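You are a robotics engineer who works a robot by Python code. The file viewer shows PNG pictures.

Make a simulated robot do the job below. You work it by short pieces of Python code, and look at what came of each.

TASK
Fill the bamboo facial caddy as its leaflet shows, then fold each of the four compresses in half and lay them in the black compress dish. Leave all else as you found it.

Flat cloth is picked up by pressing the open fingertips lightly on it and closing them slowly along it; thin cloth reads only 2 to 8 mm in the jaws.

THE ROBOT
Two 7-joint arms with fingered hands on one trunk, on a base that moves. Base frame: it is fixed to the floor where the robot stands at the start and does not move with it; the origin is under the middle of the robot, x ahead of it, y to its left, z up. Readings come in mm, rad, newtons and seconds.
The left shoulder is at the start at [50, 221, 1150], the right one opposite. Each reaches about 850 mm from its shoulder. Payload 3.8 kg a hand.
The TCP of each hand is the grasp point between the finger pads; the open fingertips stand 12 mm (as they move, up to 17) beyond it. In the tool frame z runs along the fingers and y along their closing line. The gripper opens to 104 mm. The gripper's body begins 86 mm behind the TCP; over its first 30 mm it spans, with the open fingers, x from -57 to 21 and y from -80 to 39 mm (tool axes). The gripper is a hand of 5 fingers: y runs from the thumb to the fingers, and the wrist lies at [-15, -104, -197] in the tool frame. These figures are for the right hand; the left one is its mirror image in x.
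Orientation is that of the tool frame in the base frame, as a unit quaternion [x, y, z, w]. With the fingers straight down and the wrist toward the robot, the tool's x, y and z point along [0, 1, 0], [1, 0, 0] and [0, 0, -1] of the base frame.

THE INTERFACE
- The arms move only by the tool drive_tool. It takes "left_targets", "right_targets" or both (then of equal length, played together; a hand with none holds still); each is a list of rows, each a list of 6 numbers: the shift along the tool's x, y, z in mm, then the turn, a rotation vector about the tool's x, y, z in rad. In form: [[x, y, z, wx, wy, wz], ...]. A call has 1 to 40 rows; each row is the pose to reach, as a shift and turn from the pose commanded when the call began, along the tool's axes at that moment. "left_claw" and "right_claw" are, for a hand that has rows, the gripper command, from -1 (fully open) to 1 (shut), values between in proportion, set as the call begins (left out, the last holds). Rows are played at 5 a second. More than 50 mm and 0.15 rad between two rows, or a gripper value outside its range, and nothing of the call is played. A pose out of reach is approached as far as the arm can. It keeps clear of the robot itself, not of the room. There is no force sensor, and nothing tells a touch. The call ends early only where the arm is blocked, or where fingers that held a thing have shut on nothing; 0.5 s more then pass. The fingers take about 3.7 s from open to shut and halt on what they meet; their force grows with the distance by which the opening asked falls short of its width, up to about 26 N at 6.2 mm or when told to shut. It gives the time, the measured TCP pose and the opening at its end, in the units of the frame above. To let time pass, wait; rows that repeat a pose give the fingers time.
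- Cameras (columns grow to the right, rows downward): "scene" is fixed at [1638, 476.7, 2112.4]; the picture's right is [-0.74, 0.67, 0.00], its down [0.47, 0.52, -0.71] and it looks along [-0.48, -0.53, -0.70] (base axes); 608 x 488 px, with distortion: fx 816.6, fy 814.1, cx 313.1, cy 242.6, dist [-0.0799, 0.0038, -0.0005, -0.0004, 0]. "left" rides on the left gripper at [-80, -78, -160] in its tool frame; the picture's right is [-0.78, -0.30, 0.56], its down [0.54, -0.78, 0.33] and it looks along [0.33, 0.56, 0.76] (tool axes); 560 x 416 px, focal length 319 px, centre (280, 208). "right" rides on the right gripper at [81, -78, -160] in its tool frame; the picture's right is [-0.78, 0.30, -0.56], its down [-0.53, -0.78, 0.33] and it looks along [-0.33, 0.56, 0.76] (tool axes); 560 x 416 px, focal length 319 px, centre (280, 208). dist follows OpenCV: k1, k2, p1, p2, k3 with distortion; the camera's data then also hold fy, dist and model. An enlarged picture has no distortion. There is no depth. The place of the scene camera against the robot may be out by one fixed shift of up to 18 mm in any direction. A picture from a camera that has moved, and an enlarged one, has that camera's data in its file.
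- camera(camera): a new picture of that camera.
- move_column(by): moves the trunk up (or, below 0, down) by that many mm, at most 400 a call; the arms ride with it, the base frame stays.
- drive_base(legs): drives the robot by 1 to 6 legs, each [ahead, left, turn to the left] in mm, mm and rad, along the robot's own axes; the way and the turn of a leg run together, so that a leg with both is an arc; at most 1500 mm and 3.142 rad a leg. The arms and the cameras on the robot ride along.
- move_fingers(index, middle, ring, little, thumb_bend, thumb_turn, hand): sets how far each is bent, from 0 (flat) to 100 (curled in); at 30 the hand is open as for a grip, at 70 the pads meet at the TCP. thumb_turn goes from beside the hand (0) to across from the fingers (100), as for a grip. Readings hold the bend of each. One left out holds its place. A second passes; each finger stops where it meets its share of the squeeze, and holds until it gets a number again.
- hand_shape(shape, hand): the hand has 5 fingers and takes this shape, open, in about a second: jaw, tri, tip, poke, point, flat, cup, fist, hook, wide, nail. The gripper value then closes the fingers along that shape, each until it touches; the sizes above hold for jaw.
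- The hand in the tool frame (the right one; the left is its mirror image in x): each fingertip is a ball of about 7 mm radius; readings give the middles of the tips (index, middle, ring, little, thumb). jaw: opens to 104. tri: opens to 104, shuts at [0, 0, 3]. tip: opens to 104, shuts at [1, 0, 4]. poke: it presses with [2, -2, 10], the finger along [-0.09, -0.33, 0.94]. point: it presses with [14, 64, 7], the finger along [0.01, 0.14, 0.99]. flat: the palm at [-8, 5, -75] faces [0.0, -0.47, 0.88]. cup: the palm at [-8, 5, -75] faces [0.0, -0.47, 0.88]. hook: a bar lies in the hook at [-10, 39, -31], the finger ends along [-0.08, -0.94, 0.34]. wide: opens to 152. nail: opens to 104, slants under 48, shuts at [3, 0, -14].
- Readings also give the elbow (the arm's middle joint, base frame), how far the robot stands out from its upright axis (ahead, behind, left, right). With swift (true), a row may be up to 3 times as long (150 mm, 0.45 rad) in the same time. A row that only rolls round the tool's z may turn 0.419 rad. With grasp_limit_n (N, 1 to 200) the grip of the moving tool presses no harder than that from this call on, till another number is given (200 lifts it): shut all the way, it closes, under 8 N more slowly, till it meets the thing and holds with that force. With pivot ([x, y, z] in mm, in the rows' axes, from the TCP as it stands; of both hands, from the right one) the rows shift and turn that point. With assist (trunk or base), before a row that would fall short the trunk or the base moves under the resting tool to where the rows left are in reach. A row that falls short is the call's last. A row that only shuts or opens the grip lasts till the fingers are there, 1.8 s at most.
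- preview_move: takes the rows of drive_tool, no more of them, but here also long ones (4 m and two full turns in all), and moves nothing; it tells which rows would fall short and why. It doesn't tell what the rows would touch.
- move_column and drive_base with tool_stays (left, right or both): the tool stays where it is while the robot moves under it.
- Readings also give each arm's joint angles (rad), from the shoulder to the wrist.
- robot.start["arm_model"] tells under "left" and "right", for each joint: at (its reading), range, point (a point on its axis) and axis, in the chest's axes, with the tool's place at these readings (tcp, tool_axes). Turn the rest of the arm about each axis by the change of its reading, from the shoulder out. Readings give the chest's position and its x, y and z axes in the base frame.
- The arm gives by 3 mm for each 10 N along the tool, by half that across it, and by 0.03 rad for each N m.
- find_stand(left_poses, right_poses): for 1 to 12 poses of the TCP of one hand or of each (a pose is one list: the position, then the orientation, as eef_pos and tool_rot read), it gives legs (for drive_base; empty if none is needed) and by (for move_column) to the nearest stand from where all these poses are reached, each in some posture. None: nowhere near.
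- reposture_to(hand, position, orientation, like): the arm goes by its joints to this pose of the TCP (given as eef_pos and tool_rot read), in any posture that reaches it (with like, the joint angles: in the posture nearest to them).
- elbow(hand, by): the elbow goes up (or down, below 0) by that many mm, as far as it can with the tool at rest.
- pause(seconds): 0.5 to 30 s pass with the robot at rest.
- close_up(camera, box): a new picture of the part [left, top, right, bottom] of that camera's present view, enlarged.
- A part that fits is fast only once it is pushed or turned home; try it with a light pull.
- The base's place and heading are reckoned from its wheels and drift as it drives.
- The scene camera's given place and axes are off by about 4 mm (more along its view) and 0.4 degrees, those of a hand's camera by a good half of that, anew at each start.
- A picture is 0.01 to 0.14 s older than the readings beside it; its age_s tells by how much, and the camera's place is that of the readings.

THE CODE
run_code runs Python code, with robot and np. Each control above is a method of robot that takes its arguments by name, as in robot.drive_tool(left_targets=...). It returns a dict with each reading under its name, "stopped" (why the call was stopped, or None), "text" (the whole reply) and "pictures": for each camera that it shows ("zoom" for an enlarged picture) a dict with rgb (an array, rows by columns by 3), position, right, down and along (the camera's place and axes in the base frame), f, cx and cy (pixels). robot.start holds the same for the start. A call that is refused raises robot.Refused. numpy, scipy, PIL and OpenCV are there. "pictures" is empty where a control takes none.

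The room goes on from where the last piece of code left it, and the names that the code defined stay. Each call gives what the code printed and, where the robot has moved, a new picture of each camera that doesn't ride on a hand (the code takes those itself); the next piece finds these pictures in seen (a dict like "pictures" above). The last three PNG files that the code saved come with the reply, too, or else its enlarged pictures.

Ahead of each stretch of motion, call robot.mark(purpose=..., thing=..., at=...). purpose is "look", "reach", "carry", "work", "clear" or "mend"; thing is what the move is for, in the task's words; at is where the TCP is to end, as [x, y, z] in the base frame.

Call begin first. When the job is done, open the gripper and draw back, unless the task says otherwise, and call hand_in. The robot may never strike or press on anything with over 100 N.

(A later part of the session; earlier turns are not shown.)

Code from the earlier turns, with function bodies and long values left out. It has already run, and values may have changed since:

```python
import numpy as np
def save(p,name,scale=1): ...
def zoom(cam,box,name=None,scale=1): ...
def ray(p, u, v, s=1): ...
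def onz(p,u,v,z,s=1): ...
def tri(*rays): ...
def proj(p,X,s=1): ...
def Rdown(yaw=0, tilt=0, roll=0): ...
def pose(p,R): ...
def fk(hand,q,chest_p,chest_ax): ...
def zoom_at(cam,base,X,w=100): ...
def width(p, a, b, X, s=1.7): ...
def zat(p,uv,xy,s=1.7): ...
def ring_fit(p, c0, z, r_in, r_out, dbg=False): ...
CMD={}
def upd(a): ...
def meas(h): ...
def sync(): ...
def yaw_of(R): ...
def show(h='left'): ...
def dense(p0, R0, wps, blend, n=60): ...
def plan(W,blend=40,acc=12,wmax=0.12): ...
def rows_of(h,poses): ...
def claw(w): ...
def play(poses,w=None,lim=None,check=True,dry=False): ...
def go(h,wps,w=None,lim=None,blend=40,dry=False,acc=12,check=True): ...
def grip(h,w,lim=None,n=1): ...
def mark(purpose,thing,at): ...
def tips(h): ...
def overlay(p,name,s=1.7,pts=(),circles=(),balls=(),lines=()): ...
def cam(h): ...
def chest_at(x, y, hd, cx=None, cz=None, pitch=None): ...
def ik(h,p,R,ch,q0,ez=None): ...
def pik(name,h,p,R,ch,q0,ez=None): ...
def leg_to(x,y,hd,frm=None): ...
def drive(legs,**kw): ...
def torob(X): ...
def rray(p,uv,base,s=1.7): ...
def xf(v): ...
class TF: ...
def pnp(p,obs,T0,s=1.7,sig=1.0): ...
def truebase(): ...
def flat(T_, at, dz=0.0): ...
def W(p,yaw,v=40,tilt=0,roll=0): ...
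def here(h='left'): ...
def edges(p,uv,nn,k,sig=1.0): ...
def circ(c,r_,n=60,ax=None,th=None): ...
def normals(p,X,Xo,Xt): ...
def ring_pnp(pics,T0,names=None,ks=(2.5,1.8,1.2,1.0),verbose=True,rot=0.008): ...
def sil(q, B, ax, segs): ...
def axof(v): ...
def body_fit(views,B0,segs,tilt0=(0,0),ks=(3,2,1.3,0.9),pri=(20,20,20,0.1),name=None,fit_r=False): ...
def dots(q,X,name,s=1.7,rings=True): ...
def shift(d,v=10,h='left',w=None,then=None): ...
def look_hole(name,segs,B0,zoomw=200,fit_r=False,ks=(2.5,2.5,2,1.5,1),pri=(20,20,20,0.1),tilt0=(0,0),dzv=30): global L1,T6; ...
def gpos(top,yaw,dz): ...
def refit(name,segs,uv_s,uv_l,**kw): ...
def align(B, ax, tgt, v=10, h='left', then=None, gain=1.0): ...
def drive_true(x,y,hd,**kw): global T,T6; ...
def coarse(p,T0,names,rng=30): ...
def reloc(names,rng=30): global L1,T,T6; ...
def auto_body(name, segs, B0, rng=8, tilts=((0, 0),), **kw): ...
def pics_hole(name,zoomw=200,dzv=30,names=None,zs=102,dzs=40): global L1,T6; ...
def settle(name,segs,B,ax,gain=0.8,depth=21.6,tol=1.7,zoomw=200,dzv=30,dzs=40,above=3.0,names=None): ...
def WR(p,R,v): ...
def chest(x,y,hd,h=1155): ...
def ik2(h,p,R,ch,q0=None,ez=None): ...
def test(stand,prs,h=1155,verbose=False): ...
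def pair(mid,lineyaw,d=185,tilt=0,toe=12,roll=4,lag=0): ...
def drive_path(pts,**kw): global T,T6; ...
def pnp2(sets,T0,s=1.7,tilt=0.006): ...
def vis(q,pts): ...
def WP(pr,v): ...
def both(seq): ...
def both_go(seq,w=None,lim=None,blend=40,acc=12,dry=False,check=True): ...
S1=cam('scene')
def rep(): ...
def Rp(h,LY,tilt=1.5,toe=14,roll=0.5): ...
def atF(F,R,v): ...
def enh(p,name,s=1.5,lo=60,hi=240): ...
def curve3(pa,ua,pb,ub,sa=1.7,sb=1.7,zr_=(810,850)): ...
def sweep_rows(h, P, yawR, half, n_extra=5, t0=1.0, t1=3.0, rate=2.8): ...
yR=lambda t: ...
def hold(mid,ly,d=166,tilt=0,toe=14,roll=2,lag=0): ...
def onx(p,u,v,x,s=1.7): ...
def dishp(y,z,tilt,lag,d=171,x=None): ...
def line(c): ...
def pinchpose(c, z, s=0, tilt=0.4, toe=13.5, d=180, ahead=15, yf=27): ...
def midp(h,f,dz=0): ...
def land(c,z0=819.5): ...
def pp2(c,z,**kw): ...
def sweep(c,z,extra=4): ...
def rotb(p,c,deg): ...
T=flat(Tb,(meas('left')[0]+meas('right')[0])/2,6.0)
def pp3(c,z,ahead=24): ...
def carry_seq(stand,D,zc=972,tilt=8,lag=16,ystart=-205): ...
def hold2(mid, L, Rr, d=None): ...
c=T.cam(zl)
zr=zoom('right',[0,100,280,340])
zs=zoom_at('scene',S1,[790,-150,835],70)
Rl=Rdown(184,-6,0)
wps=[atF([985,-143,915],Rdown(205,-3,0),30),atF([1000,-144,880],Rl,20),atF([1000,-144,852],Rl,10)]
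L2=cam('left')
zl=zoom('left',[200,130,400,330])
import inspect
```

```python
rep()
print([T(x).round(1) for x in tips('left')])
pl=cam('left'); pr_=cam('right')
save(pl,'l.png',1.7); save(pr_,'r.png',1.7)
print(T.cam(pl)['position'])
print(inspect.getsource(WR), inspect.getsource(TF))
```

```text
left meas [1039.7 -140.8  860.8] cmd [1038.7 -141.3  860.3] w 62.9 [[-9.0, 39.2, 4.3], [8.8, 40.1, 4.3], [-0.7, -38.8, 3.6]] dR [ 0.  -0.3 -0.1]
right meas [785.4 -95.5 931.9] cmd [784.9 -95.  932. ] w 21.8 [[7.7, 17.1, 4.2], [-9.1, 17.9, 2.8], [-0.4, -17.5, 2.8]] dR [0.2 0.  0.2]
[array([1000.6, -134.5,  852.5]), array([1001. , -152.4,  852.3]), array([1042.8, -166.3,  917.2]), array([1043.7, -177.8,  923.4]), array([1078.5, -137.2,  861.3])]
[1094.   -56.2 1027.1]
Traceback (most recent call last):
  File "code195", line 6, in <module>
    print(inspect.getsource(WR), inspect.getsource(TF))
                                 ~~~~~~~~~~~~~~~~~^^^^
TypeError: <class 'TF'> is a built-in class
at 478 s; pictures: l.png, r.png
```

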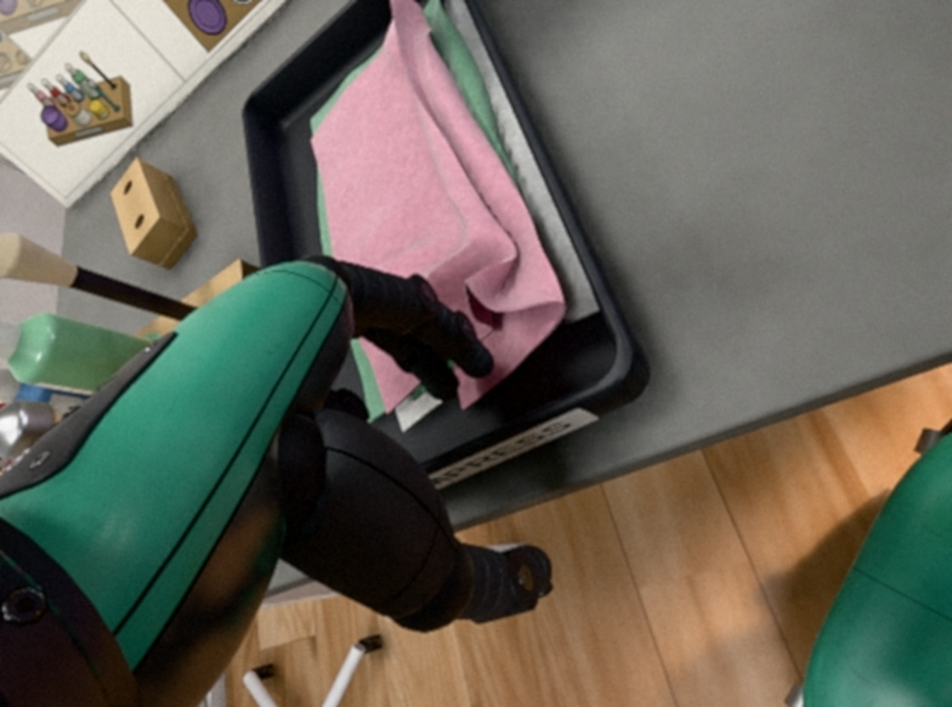

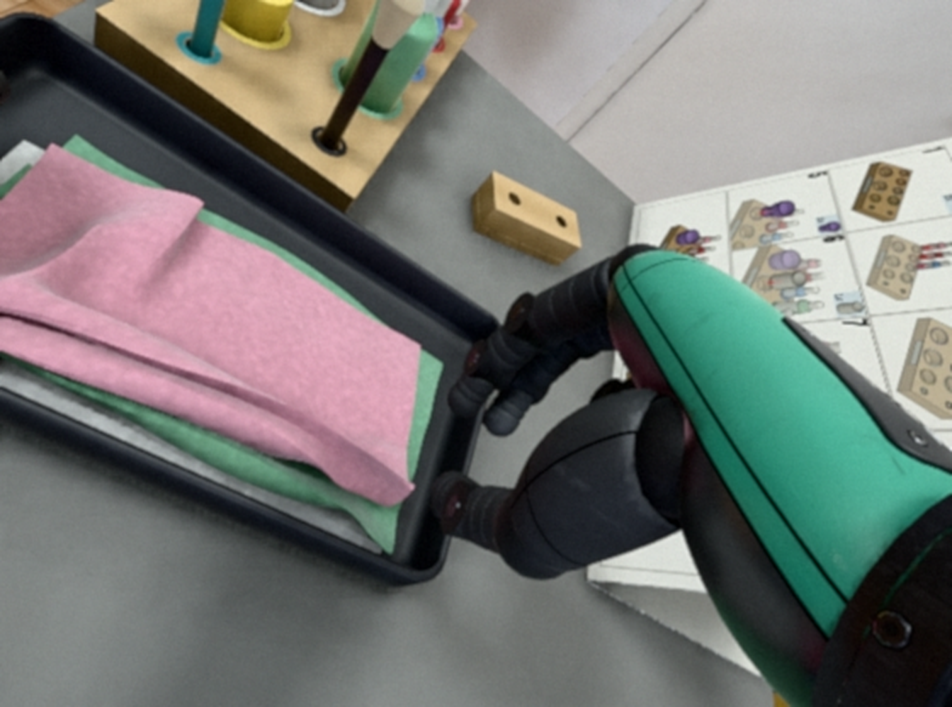

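```python
z=zoom('left',[200,130,380,264]); zc=T.cam(z)
overlay(zc,'z.png',s=1.6,pts=[[1000,-137,817],[1000,-155,817],[1007,-192,817],[985,-195,825],[1020,-150,817],[1020,-200,817]],balls=[(T(tips('left')[0]),7),(T(tips('left')[1]),7)])
print(z['rgb'].shape)
z2=zoom('right',[0,40,200,230]); save(z2,'z2.png',1.6)
```

```text
(416, 560, 3)
at 478 s; pictures: z.png, z2.png
```

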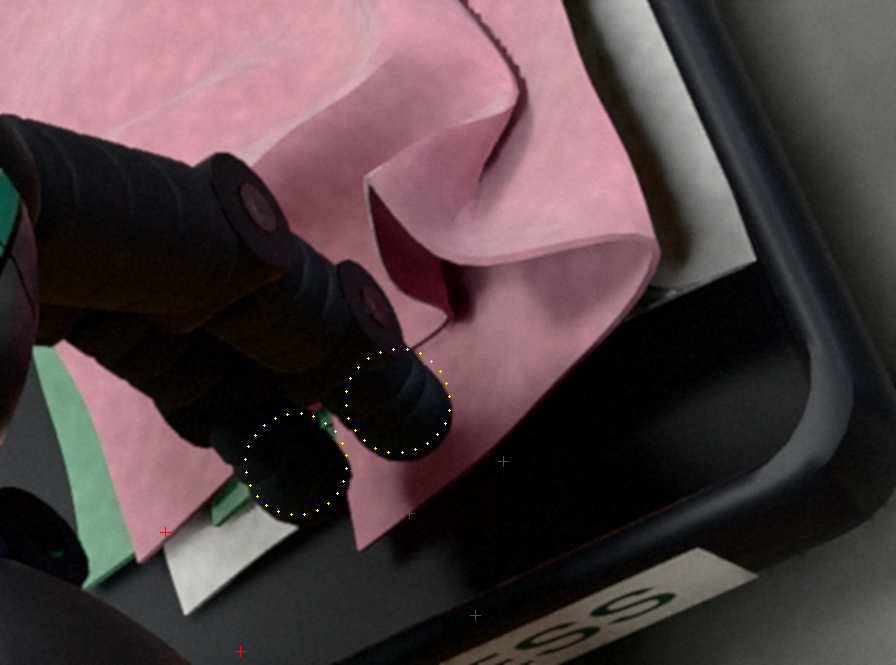

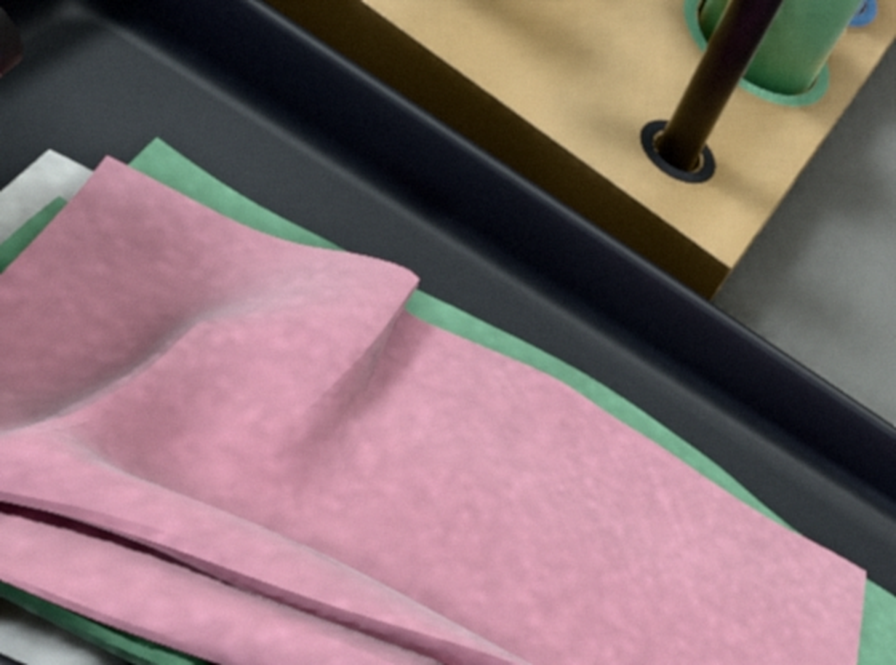

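```python
for nm,(u,v) in dict(corner=(358,549),edge1=(412,513),edge2=(500,450),edge3=(600,345),fold=(660,250),topc=(140,562),white=(186,613),white2=(295,527),white3=(755,263),white4=(665,300),inner=(335,420),pleat=(368,180),pleat2=(448,320)).items():
    print(nm,[onz(zc,u,v,zz,1.6).round(0)[:2].tolist() for zz in (817,822,828,840)])
print(CMD['left'][1].round(3), T.R.round(4))
```

```text
corner [[1001.0, -166.0], [1003.0, -163.0], [1006.0, -160.0], [1011.0, -154.0]]
edge1 [[1000.0, -155.0], [1002.0, -152.0], [1005.0, -149.0], [1010.0, -144.0]]
edge2 [[998.0, -137.0], [1000.0, -135.0], [1003.0, -133.0], [1009.0, -128.0]]
edge3 [[991.0, -116.0], [993.0, -114.0], [996.0, -113.0], [1002.0, -109.0]]
fold [[982.0, -101.0], [985.0, -100.0], [988.0, -99.0], [994.0, -97.0]]
topc [[983.0, -207.0], [986.0, -204.0], [989.0, -199.0], [995.0, -191.0]]
white [[996.0, -201.0], [998.0, -197.0], [1001.0, -193.0], [1007.0, -185.0]]
white2 [[992.0, -175.0], [995.0, -173.0], [997.0, -169.0], [1003.0, -162.0]]
white3 [[992.0, -90.0], [994.0, -89.0], [997.0, -88.0], [1003.0, -86.0]]
white4 [[990.0, -104.0], [992.0, -103.0], [995.0, -101.0], [1001.0, -99.0]]
inner [[979.0, -162.0], [981.0, -160.0], [985.0, -157.0], [991.0, -151.0]]
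pleat [[942.0, -142.0], [945.0, -140.0], [950.0, -138.0], [958.0, -133.0]]
pleat2 [[973.0, -137.0], [976.0, -135.0], [980.0, -133.0], [987.0, -129.0]]
[[ 0.2 -1.   0.1]
 [-1.  -0.2  0. ]
 [ 0.  -0.1 -1. ]] [[ 1.   0.2  0. ]
 [-0.2  1.   0. ]
 [ 0.   0.   1. ]]
at 478 s; pictures: none, as the robot has not moved
```

```python
robot.mark(purpose='mend',thing='pink compress',at=T.inv()([1038,-142,828]).tolist())
a=go('left',[atF([998.8,-146,826],Rl,12)]); rep(); print([T(x).round(1) for x in tips('left')[:2]])
z=zoom('left',[200,130,380,264]); zc=T.cam(z)
overlay(zc,'z.png',s=1.6,pts=[[1003,-163,822],[1007,-192,817],[986,-203,824]],balls=[(T(tips('left')[0]),7),(T(tips('left')[1]),7)])
```

```text
left meas [1038.8 -142.4  835. ] cmd [1037.5 -143.3  834.3] w 62.9 [[-9.0, 39.2, 4.3], [8.8, 40.1, 4.3], [-0.7, -38.8, 3.6]] dR [ 0.2 -0.3 -0.1]
right meas [785.3 -95.3 932. ] cmd [784.9 -95.  932. ] w 21.8 [[7.7, 17.1, 4.2], [-9.1, 17.9, 2.8], [-0.4, -17.5, 2.8]] dR [0.2 0.  0.2]
[array([ 999.8, -136.2,  826.6]), array([1000.2, -154. ,  826.4])]
at 479 s; pictures: scene, z.png
```

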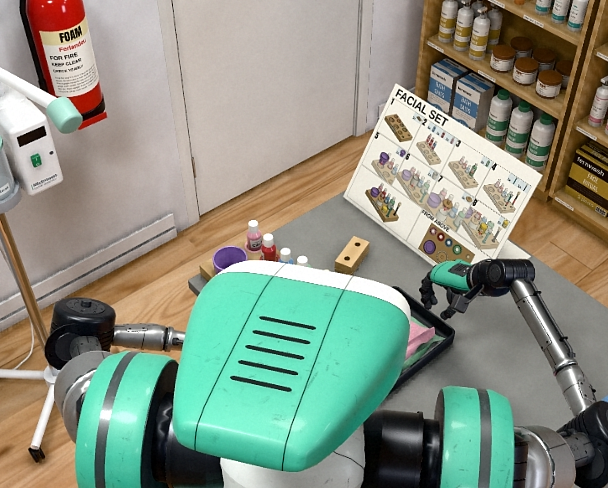

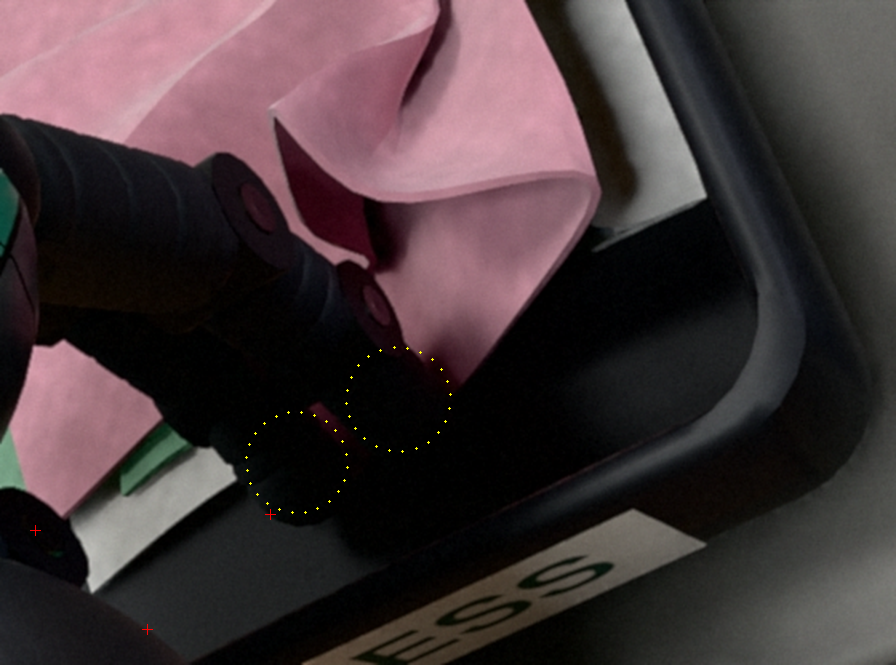

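```python
z=zoom('left',[235,180,325,250]); zc=T.cam(z)
g=dict(zc); g['rgb']=(255*(np.clip(z['rgb']/110.,0,1))**0.6).astype(np.uint8)
tp=[T(x) for x in tips('left')[:2]]
overlay(g,'z.png',s=1.6,pts=[tp[0]-[0,0,7],tp[1]-[0,0,7]],balls=[(tp[0],7),(tp[1],7)])
```

```text
at 479 s; pictures: z.png
```

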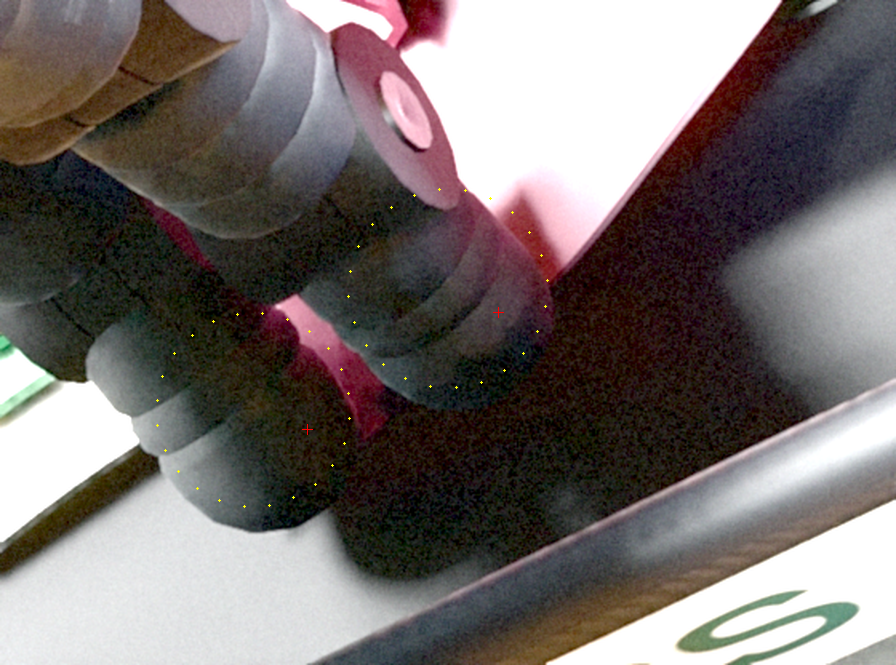

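```python
a=go('left',[atF([996.6,-145.5,824.5],Rl,6),atF([996.6,-145.5,819.0],Rl,4)],blend=1); rep(); print([T(x).round(1) for x in tips('left')[:2]])
def look_tips(name='z.png',box=[215,160,345,260],gain=160.):
    global zc
    z=zoom('left',box); zc=T.cam(z)
    g=dict(zc); g['rgb']=(255*(np.clip(z['rgb']/gain,0,1))**0.6).astype(np.uint8)
    tp=[T(x) for x in tips('left')[:2]]
    overlay(g,name,s=1.6,pts=[tp[0]-[0,0,7],tp[1]-[0,0,7]],balls=[(tp[0],7),(tp[1],7)])
look_tips()
```

```text
left meas [1035.8 -141.9  829.3] cmd [1035.3 -142.8  827.3] w 62.6 [[-8.3, 38.2, 3.9], [9.7, 38.8, 2.5], [-0.7, -38.8, 3.6]] dR [-0.2 -0.2 -0.1]
right meas [785.5 -95.3 932.2] cmd [784.9 -95.  932. ] w 21.8 [[7.7, 17.1, 4.2], [-9.1, 17.9, 2.8], [-0.4, -17.5, 2.8]] dR [0.2 0.  0.2]
[array([ 997.7, -136.3,  821.6]), array([ 998.3, -154.4,  822.8])]
at 480 s; pictures: scene, z.png
```

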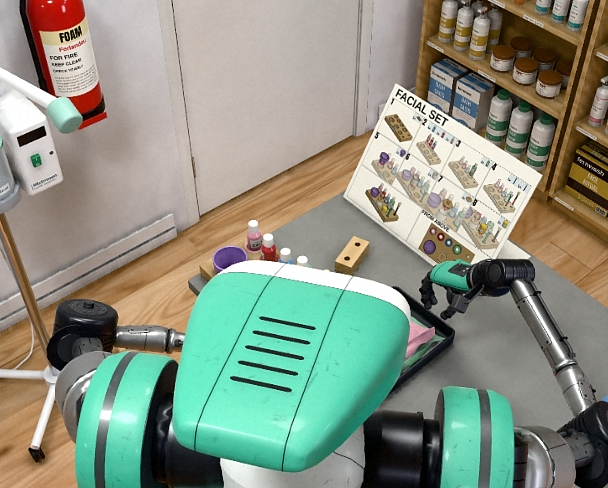

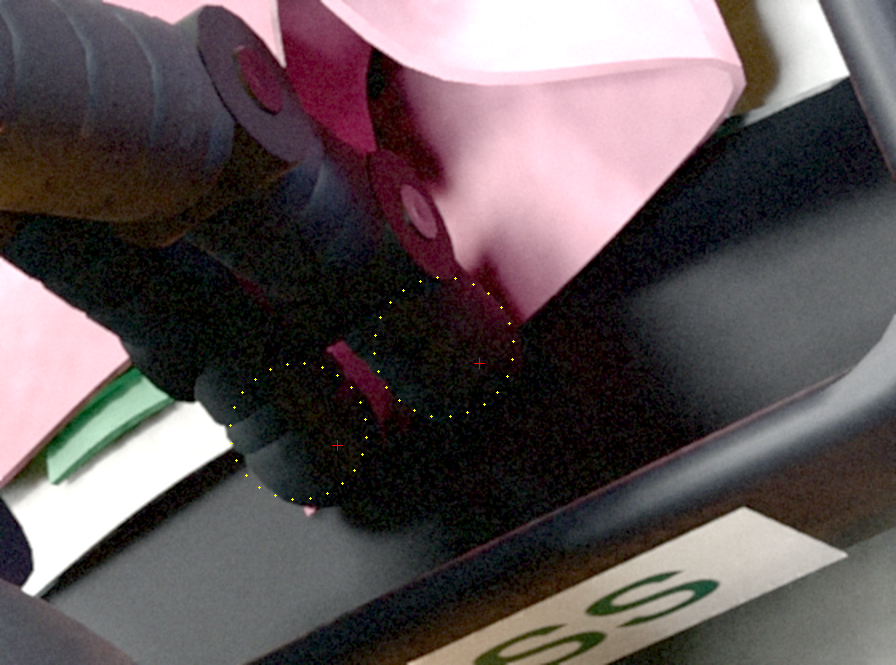

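```python
a=go('left',[atF([1004.5,-151,818.6],Rl,4)],blend=1); rep(); print([T(x).round(1) for x in tips('left')[:2]])
look_tips(box=[195,140,375,274])
```

```text
left meas [1042.  -147.4  829.6] cmd [1043.2 -148.3  826.9] w 64.6 [[-9.5, 38.7, 3.8], [8.2, 38.9, 3.4], [-0.3, -40.5, 2.8]] dR [-0.5 -0.2 -0.1]
right meas [785.5 -95.2 932. ] cmd [784.9 -95.  932. ] w 21.8 [[7.7, 17.1, 4.2], [-9.1, 17.9, 2.8], [-0.4, -17.5, 2.8]] dR [0.2 0.  0.2]
[array([1003.3, -140.6,  822.1]), array([1004.3, -158.3,  822.5])]
at 481 s; pictures: scene, z.png
```

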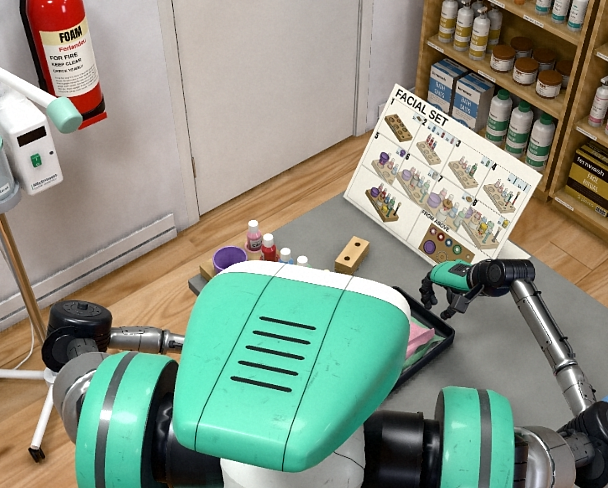

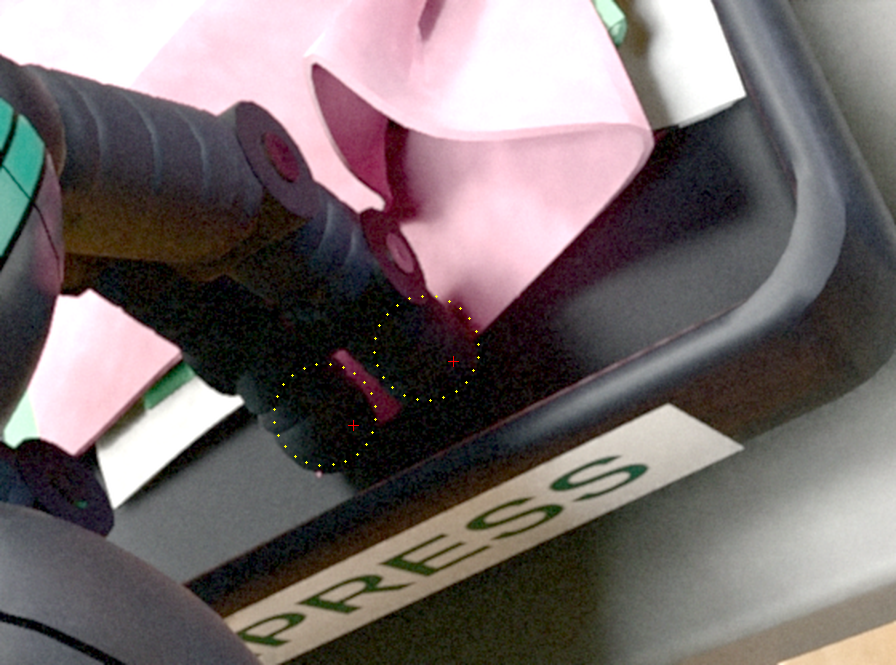

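```python
a=go('left',[atF([1006,-178,818.9],Rl,6)],blend=1); rep(); print([T(x).round(1) for x in tips('left')[:2]])
look_tips(box=[175,110,395,274],gain=220.)
save(cam('right'),'r.png',1.7)
```

```text
left meas [1044.8 -173.7  829.4] cmd [1044.7 -175.3  827.2] w 64.6 [[-9.5, 38.7, 3.8], [9.1, 38.7, 2.9], [-0.3, -40.5, 2.8]] dR [-0.3 -0.2 -0.1]
right meas [785.6 -95.2 932.1] cmd [784.9 -95.  932. ] w 21.8 [[7.7, 17.1, 4.2], [-9.1, 17.9, 2.8], [-0.4, -17.5, 2.8]] dR [0.2 0.  0.2]
[array([1006.1, -166.9,  821.8]), array([1007.4, -185.5,  822.7])]
at 483 s; pictures: scene, z.png, r.png
```

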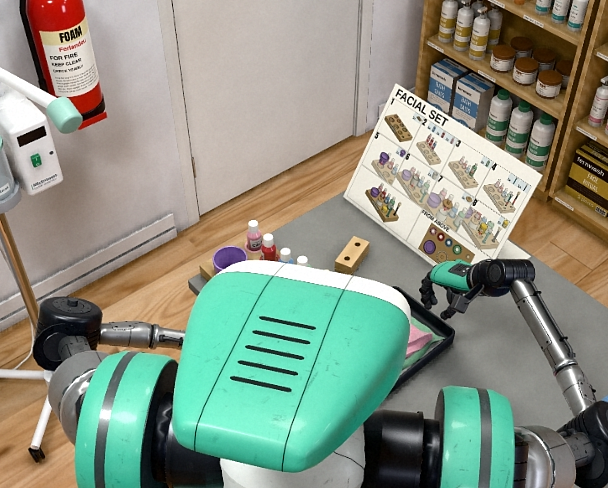

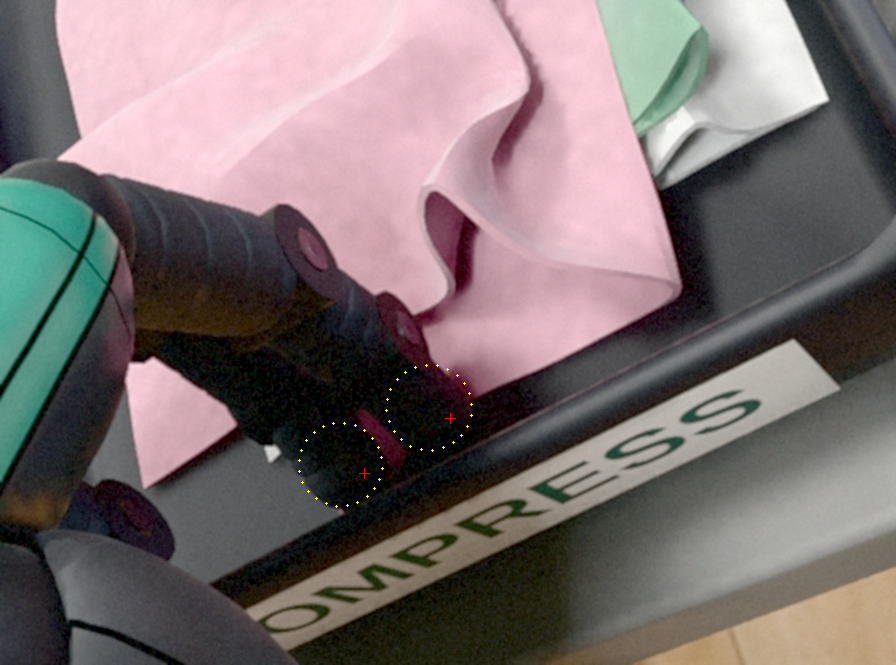

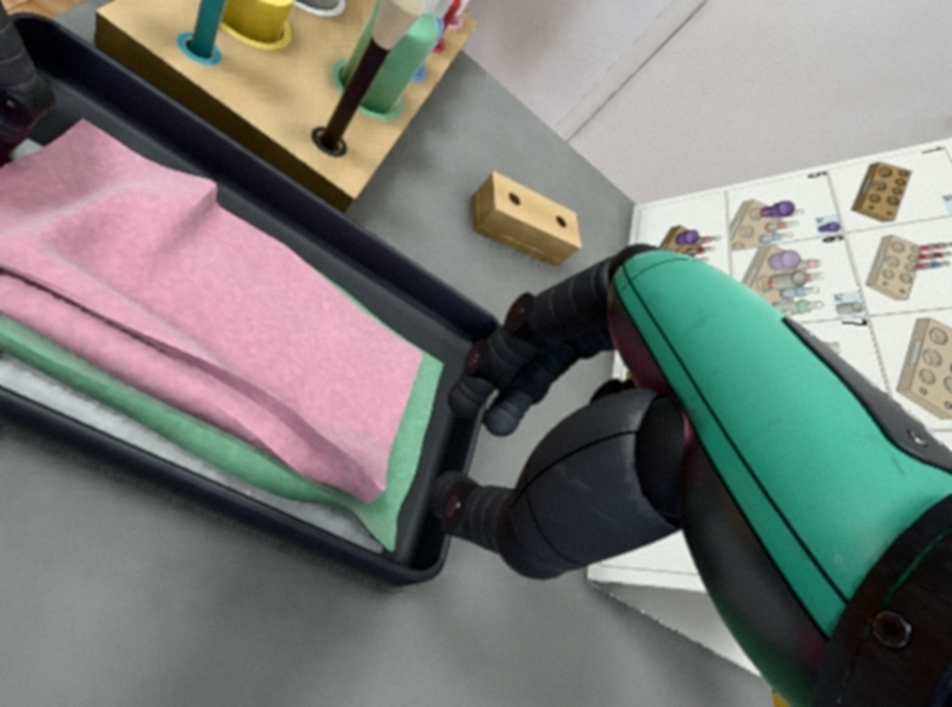

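```python
a=go('left',[atF([1006,-204,819.0],Rl,6)],blend=1); rep(); print([T(x).round(1) for x in tips('left')[:2]])
look_tips(box=[175,110,395,274],gain=220.)
save(cam('right'),'r.png',1.7)
```

```text
left meas [1044.5 -198.8  830.1] cmd [1044.7 -201.3  827.3] w 64.3 [[-9.5, 38.7, 3.8], [9.1, 40.0, 4.1], [-0.3, -40.5, 2.8]] dR [-0.5 -0.2  0. ]
right meas [785.5 -95.1 932.2] cmd [784.9 -95.  932. ] w 21.8 [[7.7, 17.1, 4.2], [-9.1, 17.9, 2.8], [-0.4, -17.5, 2.8]] dR [0.  0.  0.2]
[array([1005.7, -191.9,  822.6]), array([1005.8, -210.6,  822.2])]
at 484 s; pictures: scene, z.png, r.png
```

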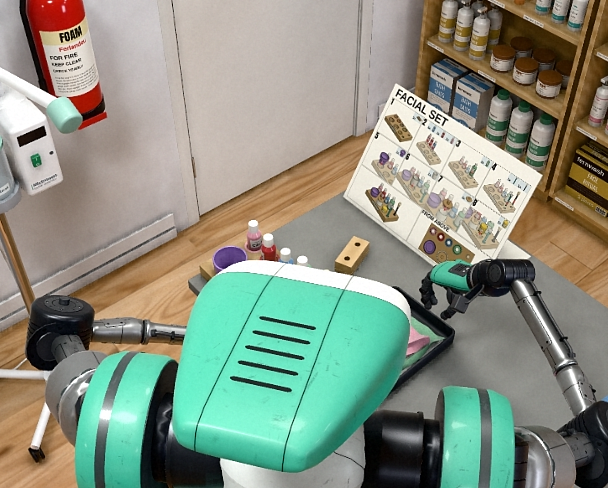

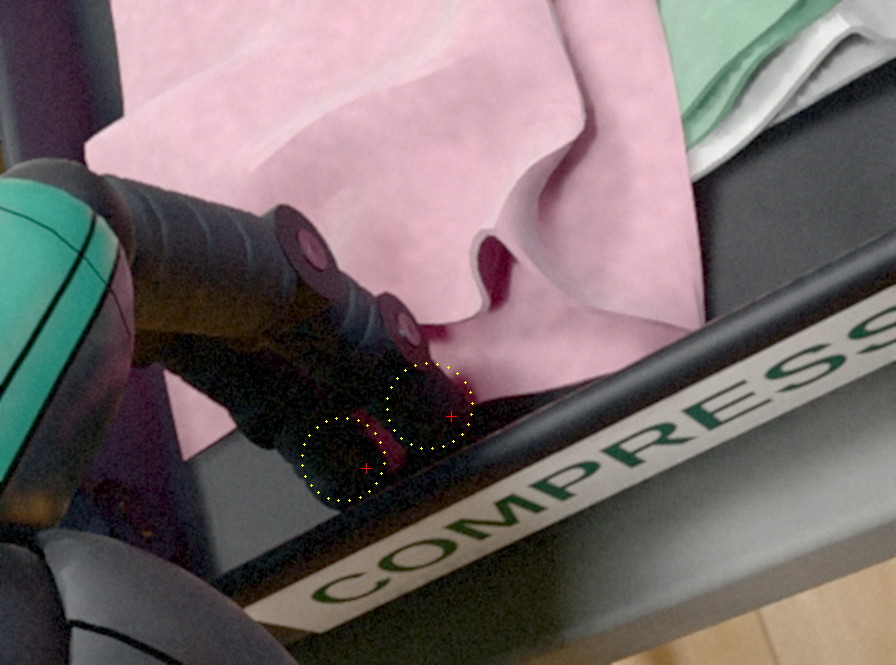

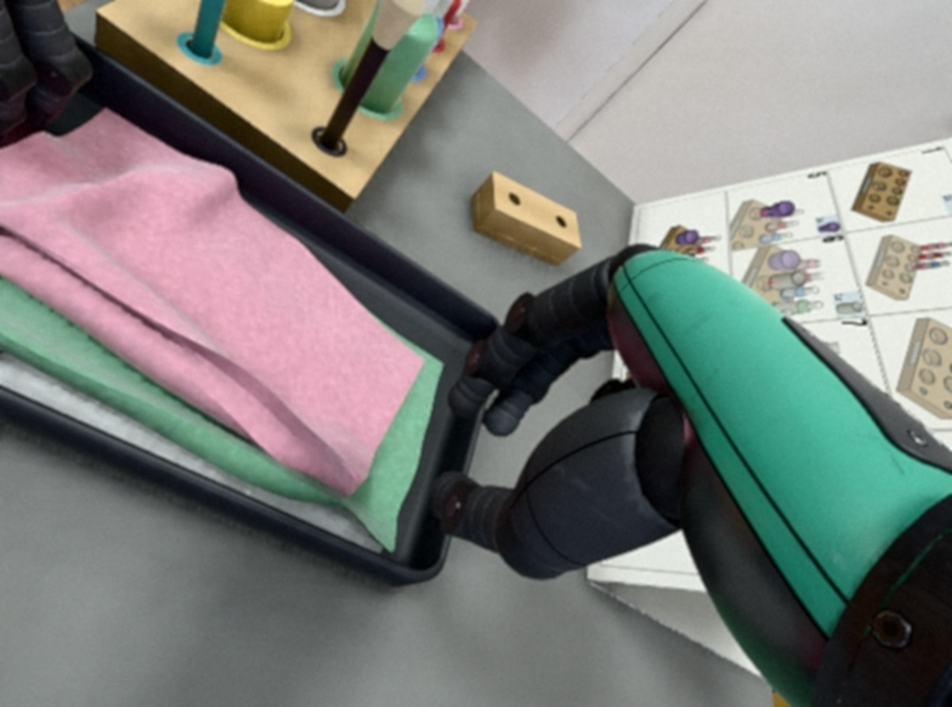

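```python
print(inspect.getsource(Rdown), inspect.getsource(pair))
Rp=Rdown(250,6,0)
wps=[atF([1006,-203,850],Rl,10),WR([1000,-180,895],Rdown(225,2,0),20),WR([988,-178,893],Rp,20)]
go('left',wps,dry=True)
a=go('left',wps,blend=15); rep()
pl=cam('left'); save(pl,'l.png',1.7); save(cam('right'),'r.png',1.7)
```

```text
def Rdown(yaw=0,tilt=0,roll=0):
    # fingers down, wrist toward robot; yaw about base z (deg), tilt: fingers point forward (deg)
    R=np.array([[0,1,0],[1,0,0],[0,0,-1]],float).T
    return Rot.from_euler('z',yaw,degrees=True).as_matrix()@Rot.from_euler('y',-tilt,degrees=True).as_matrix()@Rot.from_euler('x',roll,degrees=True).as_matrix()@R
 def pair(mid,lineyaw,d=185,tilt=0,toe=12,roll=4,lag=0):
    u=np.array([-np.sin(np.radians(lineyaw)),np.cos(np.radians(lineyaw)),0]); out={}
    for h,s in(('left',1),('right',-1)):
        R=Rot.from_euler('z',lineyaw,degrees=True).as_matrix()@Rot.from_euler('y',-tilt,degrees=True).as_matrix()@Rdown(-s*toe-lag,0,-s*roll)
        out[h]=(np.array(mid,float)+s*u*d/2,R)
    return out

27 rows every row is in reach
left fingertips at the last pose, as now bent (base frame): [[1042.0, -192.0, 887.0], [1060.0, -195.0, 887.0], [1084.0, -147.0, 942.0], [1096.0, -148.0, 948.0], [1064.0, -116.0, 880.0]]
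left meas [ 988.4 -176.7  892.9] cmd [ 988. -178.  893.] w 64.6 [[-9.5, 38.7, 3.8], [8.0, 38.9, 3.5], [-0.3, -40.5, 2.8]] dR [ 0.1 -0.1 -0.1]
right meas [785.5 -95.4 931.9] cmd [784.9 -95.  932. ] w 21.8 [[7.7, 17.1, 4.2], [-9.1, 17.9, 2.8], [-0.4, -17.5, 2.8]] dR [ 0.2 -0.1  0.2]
at 490 s; pictures: scene, l.png, r.png
```

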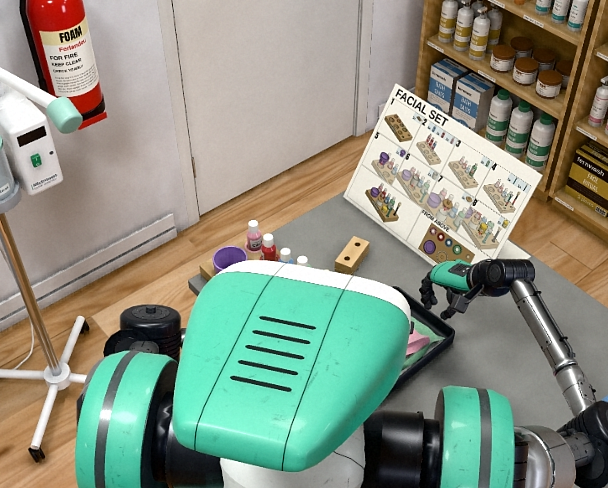

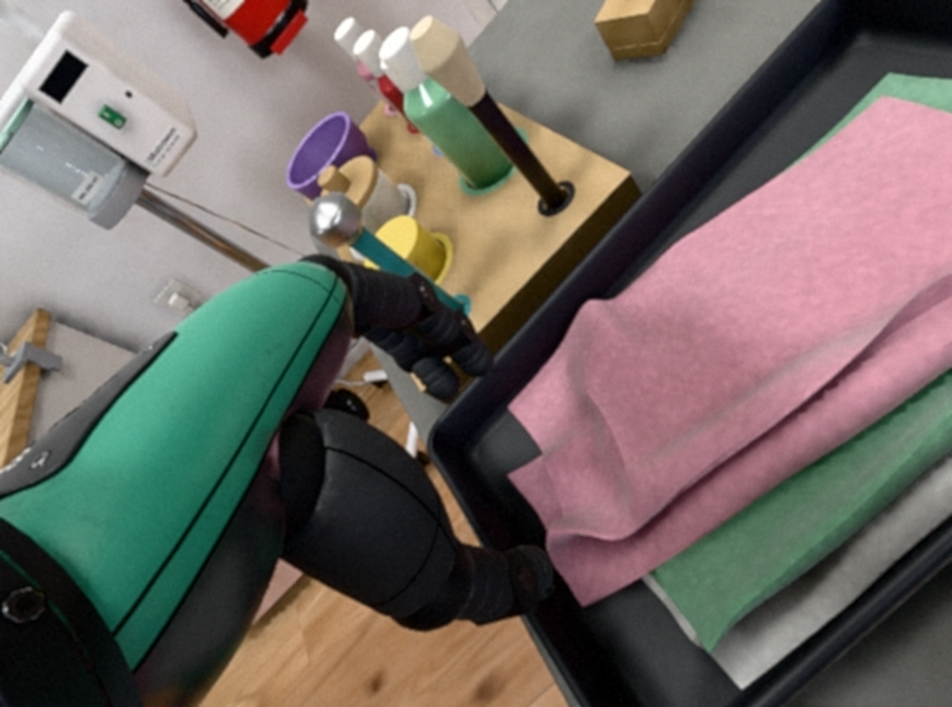

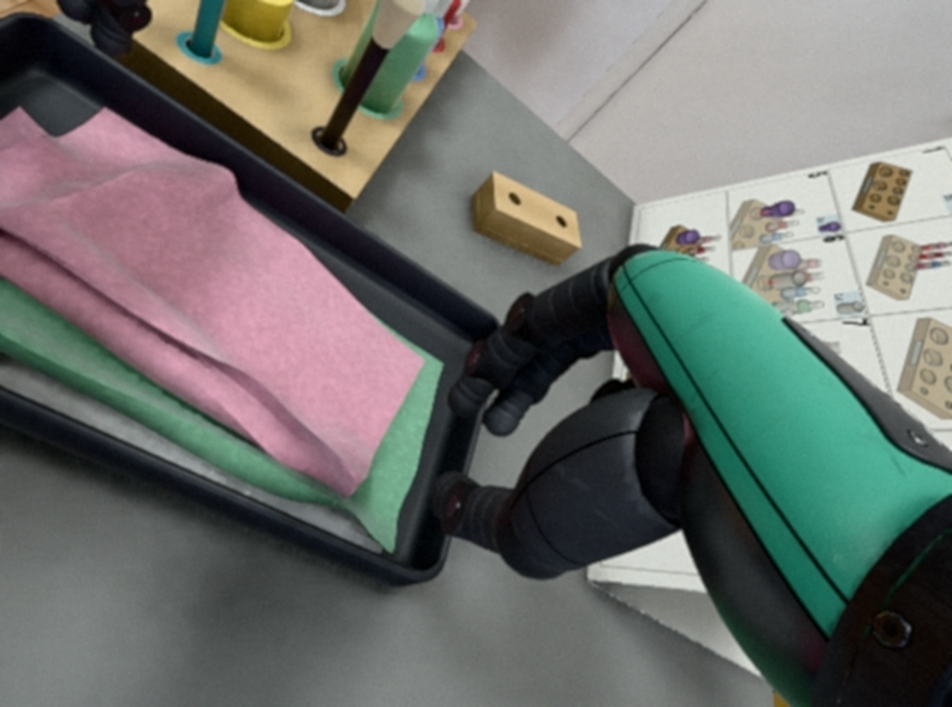

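```python
zc_prev=zc
z=zoom('left',[280,200,470,380]); zl=T.cam(z); save(z,'z.png',1.6); print(z['rgb'].shape)
z2=zoom('right',[0,40,200,230]); zr=T.cam(z2); save(z2,'z2.png',1.6)
```

```text
(416, 560, 3)
at 490 s; pictures: z.png, z2.png
```

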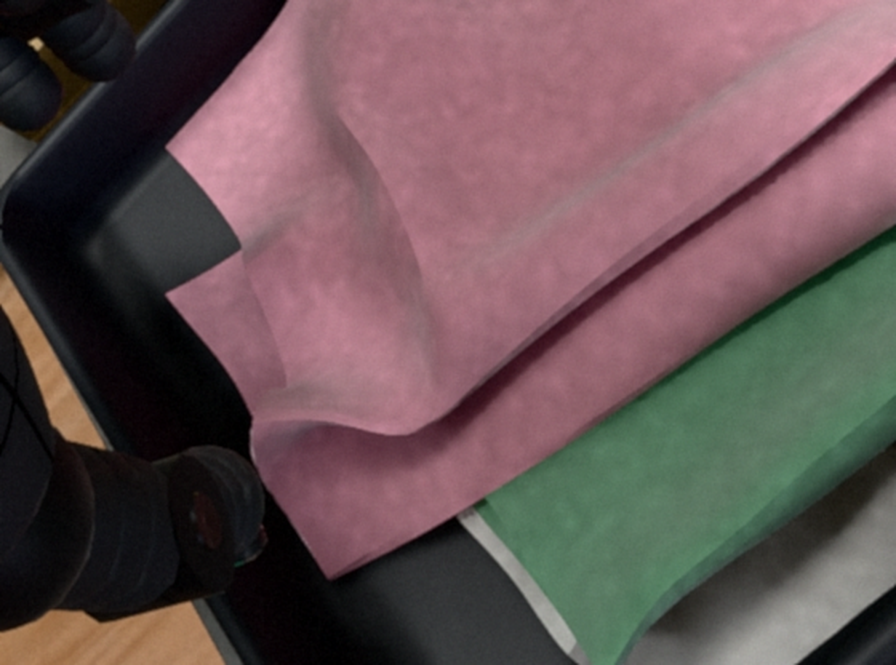

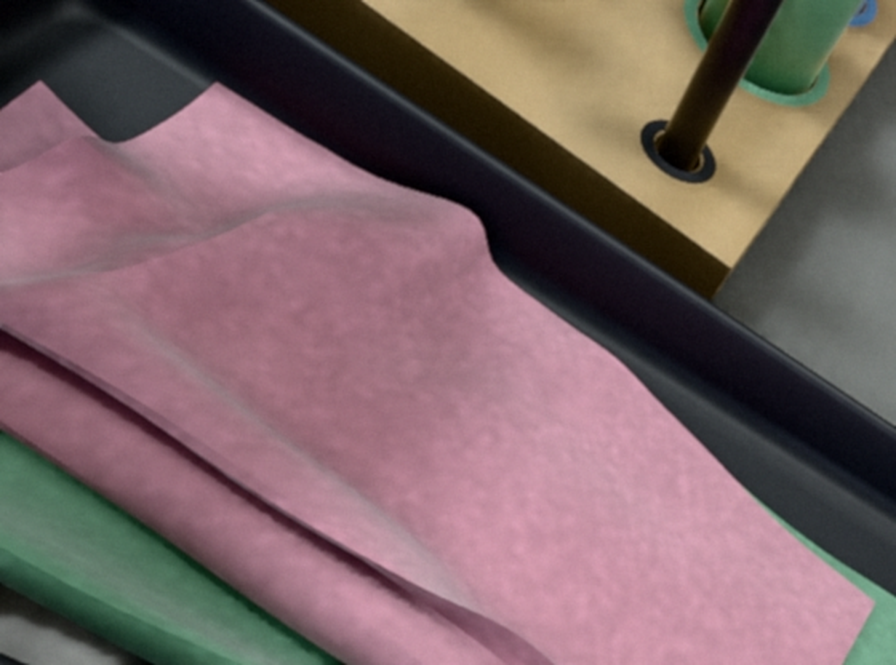

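```python
for nm,a_,b_ in [('edgecrest',(487,231),(253,425)),('knee',(583,125),(420,430)),('topc',(185,460),(167,150)),('fold',(706,335),(330,578))]:
    print(nm,tri(ray(zc_prev,*a_,1.6),ray(zl,*b_,1.6)))
for nm,(u,v) in dict(botc=(167,294),topc=(167,150),fold=(330,578),ridge1=(640,265),ridge2=(880,75),foldm=(880,235),knee=(420,430),ec=(253,425),gfold=(615,660)).items():
    print(nm,[onz(zl,u,v,zz,1.6).round(0)[:2].tolist() for zz in (818,828,840,850)])
print(tri(ray(zl,167,294,1.6),ray(zr,41,81,1.6)),tri(ray(zl,167,150,1.6),ray(zr,217,82,1.6)))
```

```text
edgecrest (array([1001.3, -161.5,  849.2]), [1.2, 1.2])
knee (array([ 982.4, -146.4,  831.6]), [1.3, 1.3])
topc (array([ 985.4, -245.5,  815.6]), [1.4, 1.4])
fold (array([1017. , -145.7,  817.2]), [1.6, 1.6])
botc [[1008.0, -214.0], [1005.0, -207.0], [1001.0, -199.0], [999.0, -192.0]]
topc [[985.0, -242.0], [983.0, -234.0], [981.0, -224.0], [979.0, -216.0]]
fold [[1017.0, -144.0], [1014.0, -140.0], [1010.0, -136.0], [1007.0, -132.0]]
ridge1 [[934.0, -142.0], [935.0, -138.0], [936.0, -134.0], [936.0, -130.0]]
ridge2 [[883.0, -135.0], [886.0, -131.0], [889.0, -128.0], [892.0, -124.0]]
foldm [[906.0, -118.0], [908.0, -115.0], [910.0, -112.0], [912.0, -110.0]]
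knee [[985.0, -150.0], [983.0, -146.0], [981.0, -142.0], [979.0, -138.0]]
ec [[1010.0, -176.0], [1008.0, -171.0], [1004.0, -165.0], [1001.0, -160.0]]
gfold [[987.0, -102.0], [985.0, -101.0], [982.0, -98.0], [981.0, -97.0]]
(array([ 999.6, -199.8,  843.4]), [3.0, 3.0]) (array([ 980.5, -230.2,  838. ]), [3.8, 3.8])
at 490 s; pictures: none, as the robot has not moved
```

```python
Rp=Rdown(240,4,0)
wps=[WR([994,-160,872],Rp,10),WR([995,-159,856],Rp,6)]
a=go('left',wps,w=30,blend=8); rep()
z=zoom('left',[225,150,385,290]); zl=T.cam(z); tp=[T(x) for x in tips('left')]
overlay(zl,'z.png',s=1.6,pts=[[1001,-161,849],[982,-146,832]],balls=[(tp[0],7),(tp[1],7),(tp[4],7)])
```

```text
left meas [ 995.8 -157.9  856.2] cmd [ 995. -159.  856.] w 28.0 [[-8.3, 22.6, 4.9], [8.1, 21.8, 4.1], [-0.5, -22.3, 3.6]] dR [ 0.  -0.1 -0.3]
right meas [785.3 -95.3 931.9] cmd [784.9 -95.  932. ] w 21.8 [[7.7, 17.1, 4.2], [-9.1, 17.9, 2.8], [-0.4, -17.5, 2.8]] dR [ 0.2 -0.1  0.2]
at 492 s; pictures: scene, z.png
```

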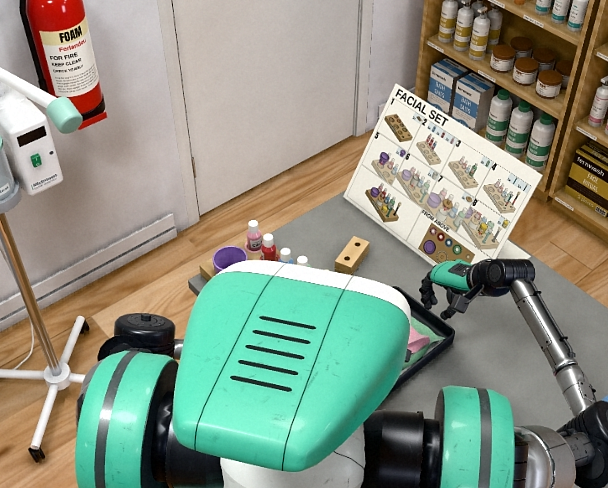

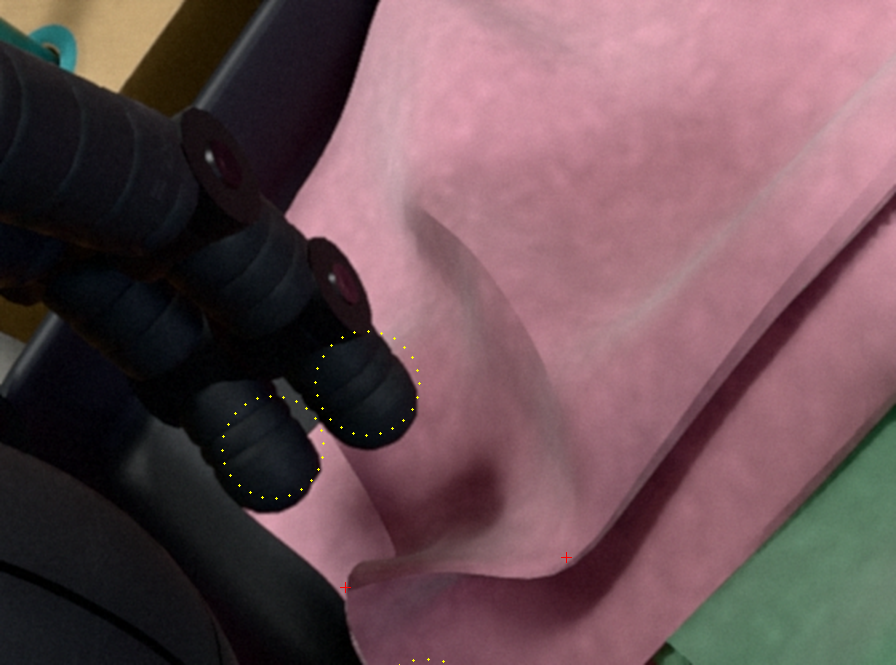

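```python
a=go('left',[WR([993,-158.5,841],Rp,6)],blend=8)
a=grip('left',0,lim=200,n=3); rep()
z=zoom('left',[225,160,405,310]); zl=T.cam(z); tp=[T(x) for x in tips('left')]
save(z,'z.png',1.6)
```

```text
left meas [ 993.6 -157.6  841. ] cmd [ 993.  -158.5  841. ] w 0.0 [[-8.1, -4.0, 1.7], [8.6, 5.4, 4.6], [2.0, -2.9, 4.8]] dR [ 0.1 -0.1 -0.3]
right meas [785.3 -95.3 932. ] cmd [784.9 -95.  932. ] w 21.8 [[7.7, 17.1, 4.2], [-9.1, 17.9, 2.8], [-0.4, -17.5, 2.8]] dR [ 0.2 -0.1  0.2]
at 496 s; pictures: scene, z.png
```

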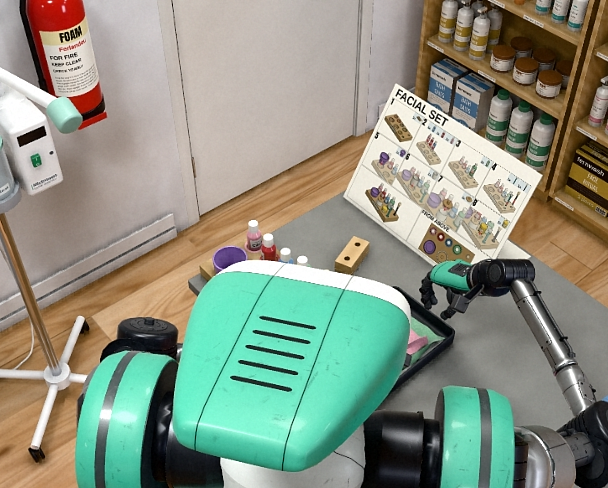

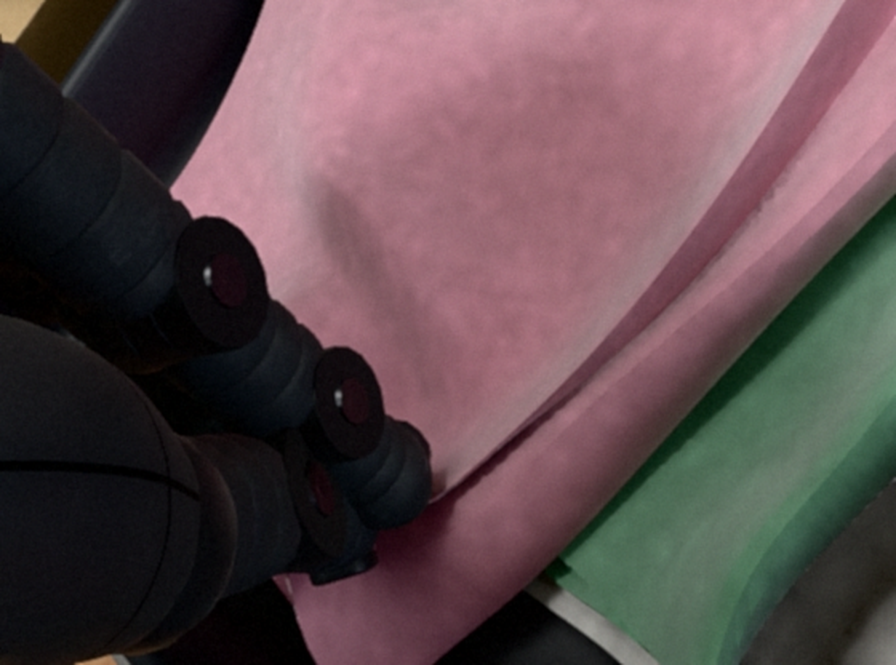

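```python
a=go('left',[WR([995,-146,860],Rp,6)],blend=8); rep()
z=zoom('left',[205,140,445,340]); zl=T.cam(z); save(z,'z.png',1.6); save(cam('right'),'r.png',1.7)
```

```text
left meas [ 995.7 -144.2  860.7] cmd [ 995. -146.  860.] w 0.0 [[-9.2, -3.1, 1.9], [8.6, 5.4, 4.6], [2.0, -2.9, 4.8]] dR [ 0.1 -0.2 -0.3]
right meas [785.3 -95.3 932.1] cmd [784.9 -95.  932. ] w 21.8 [[7.7, 17.1, 4.2], [-9.1, 17.9, 2.8], [-0.4, -17.5, 2.8]] dR [ 0.2 -0.1  0.2]
at 497 s; pictures: scene, z.png, r.png
```

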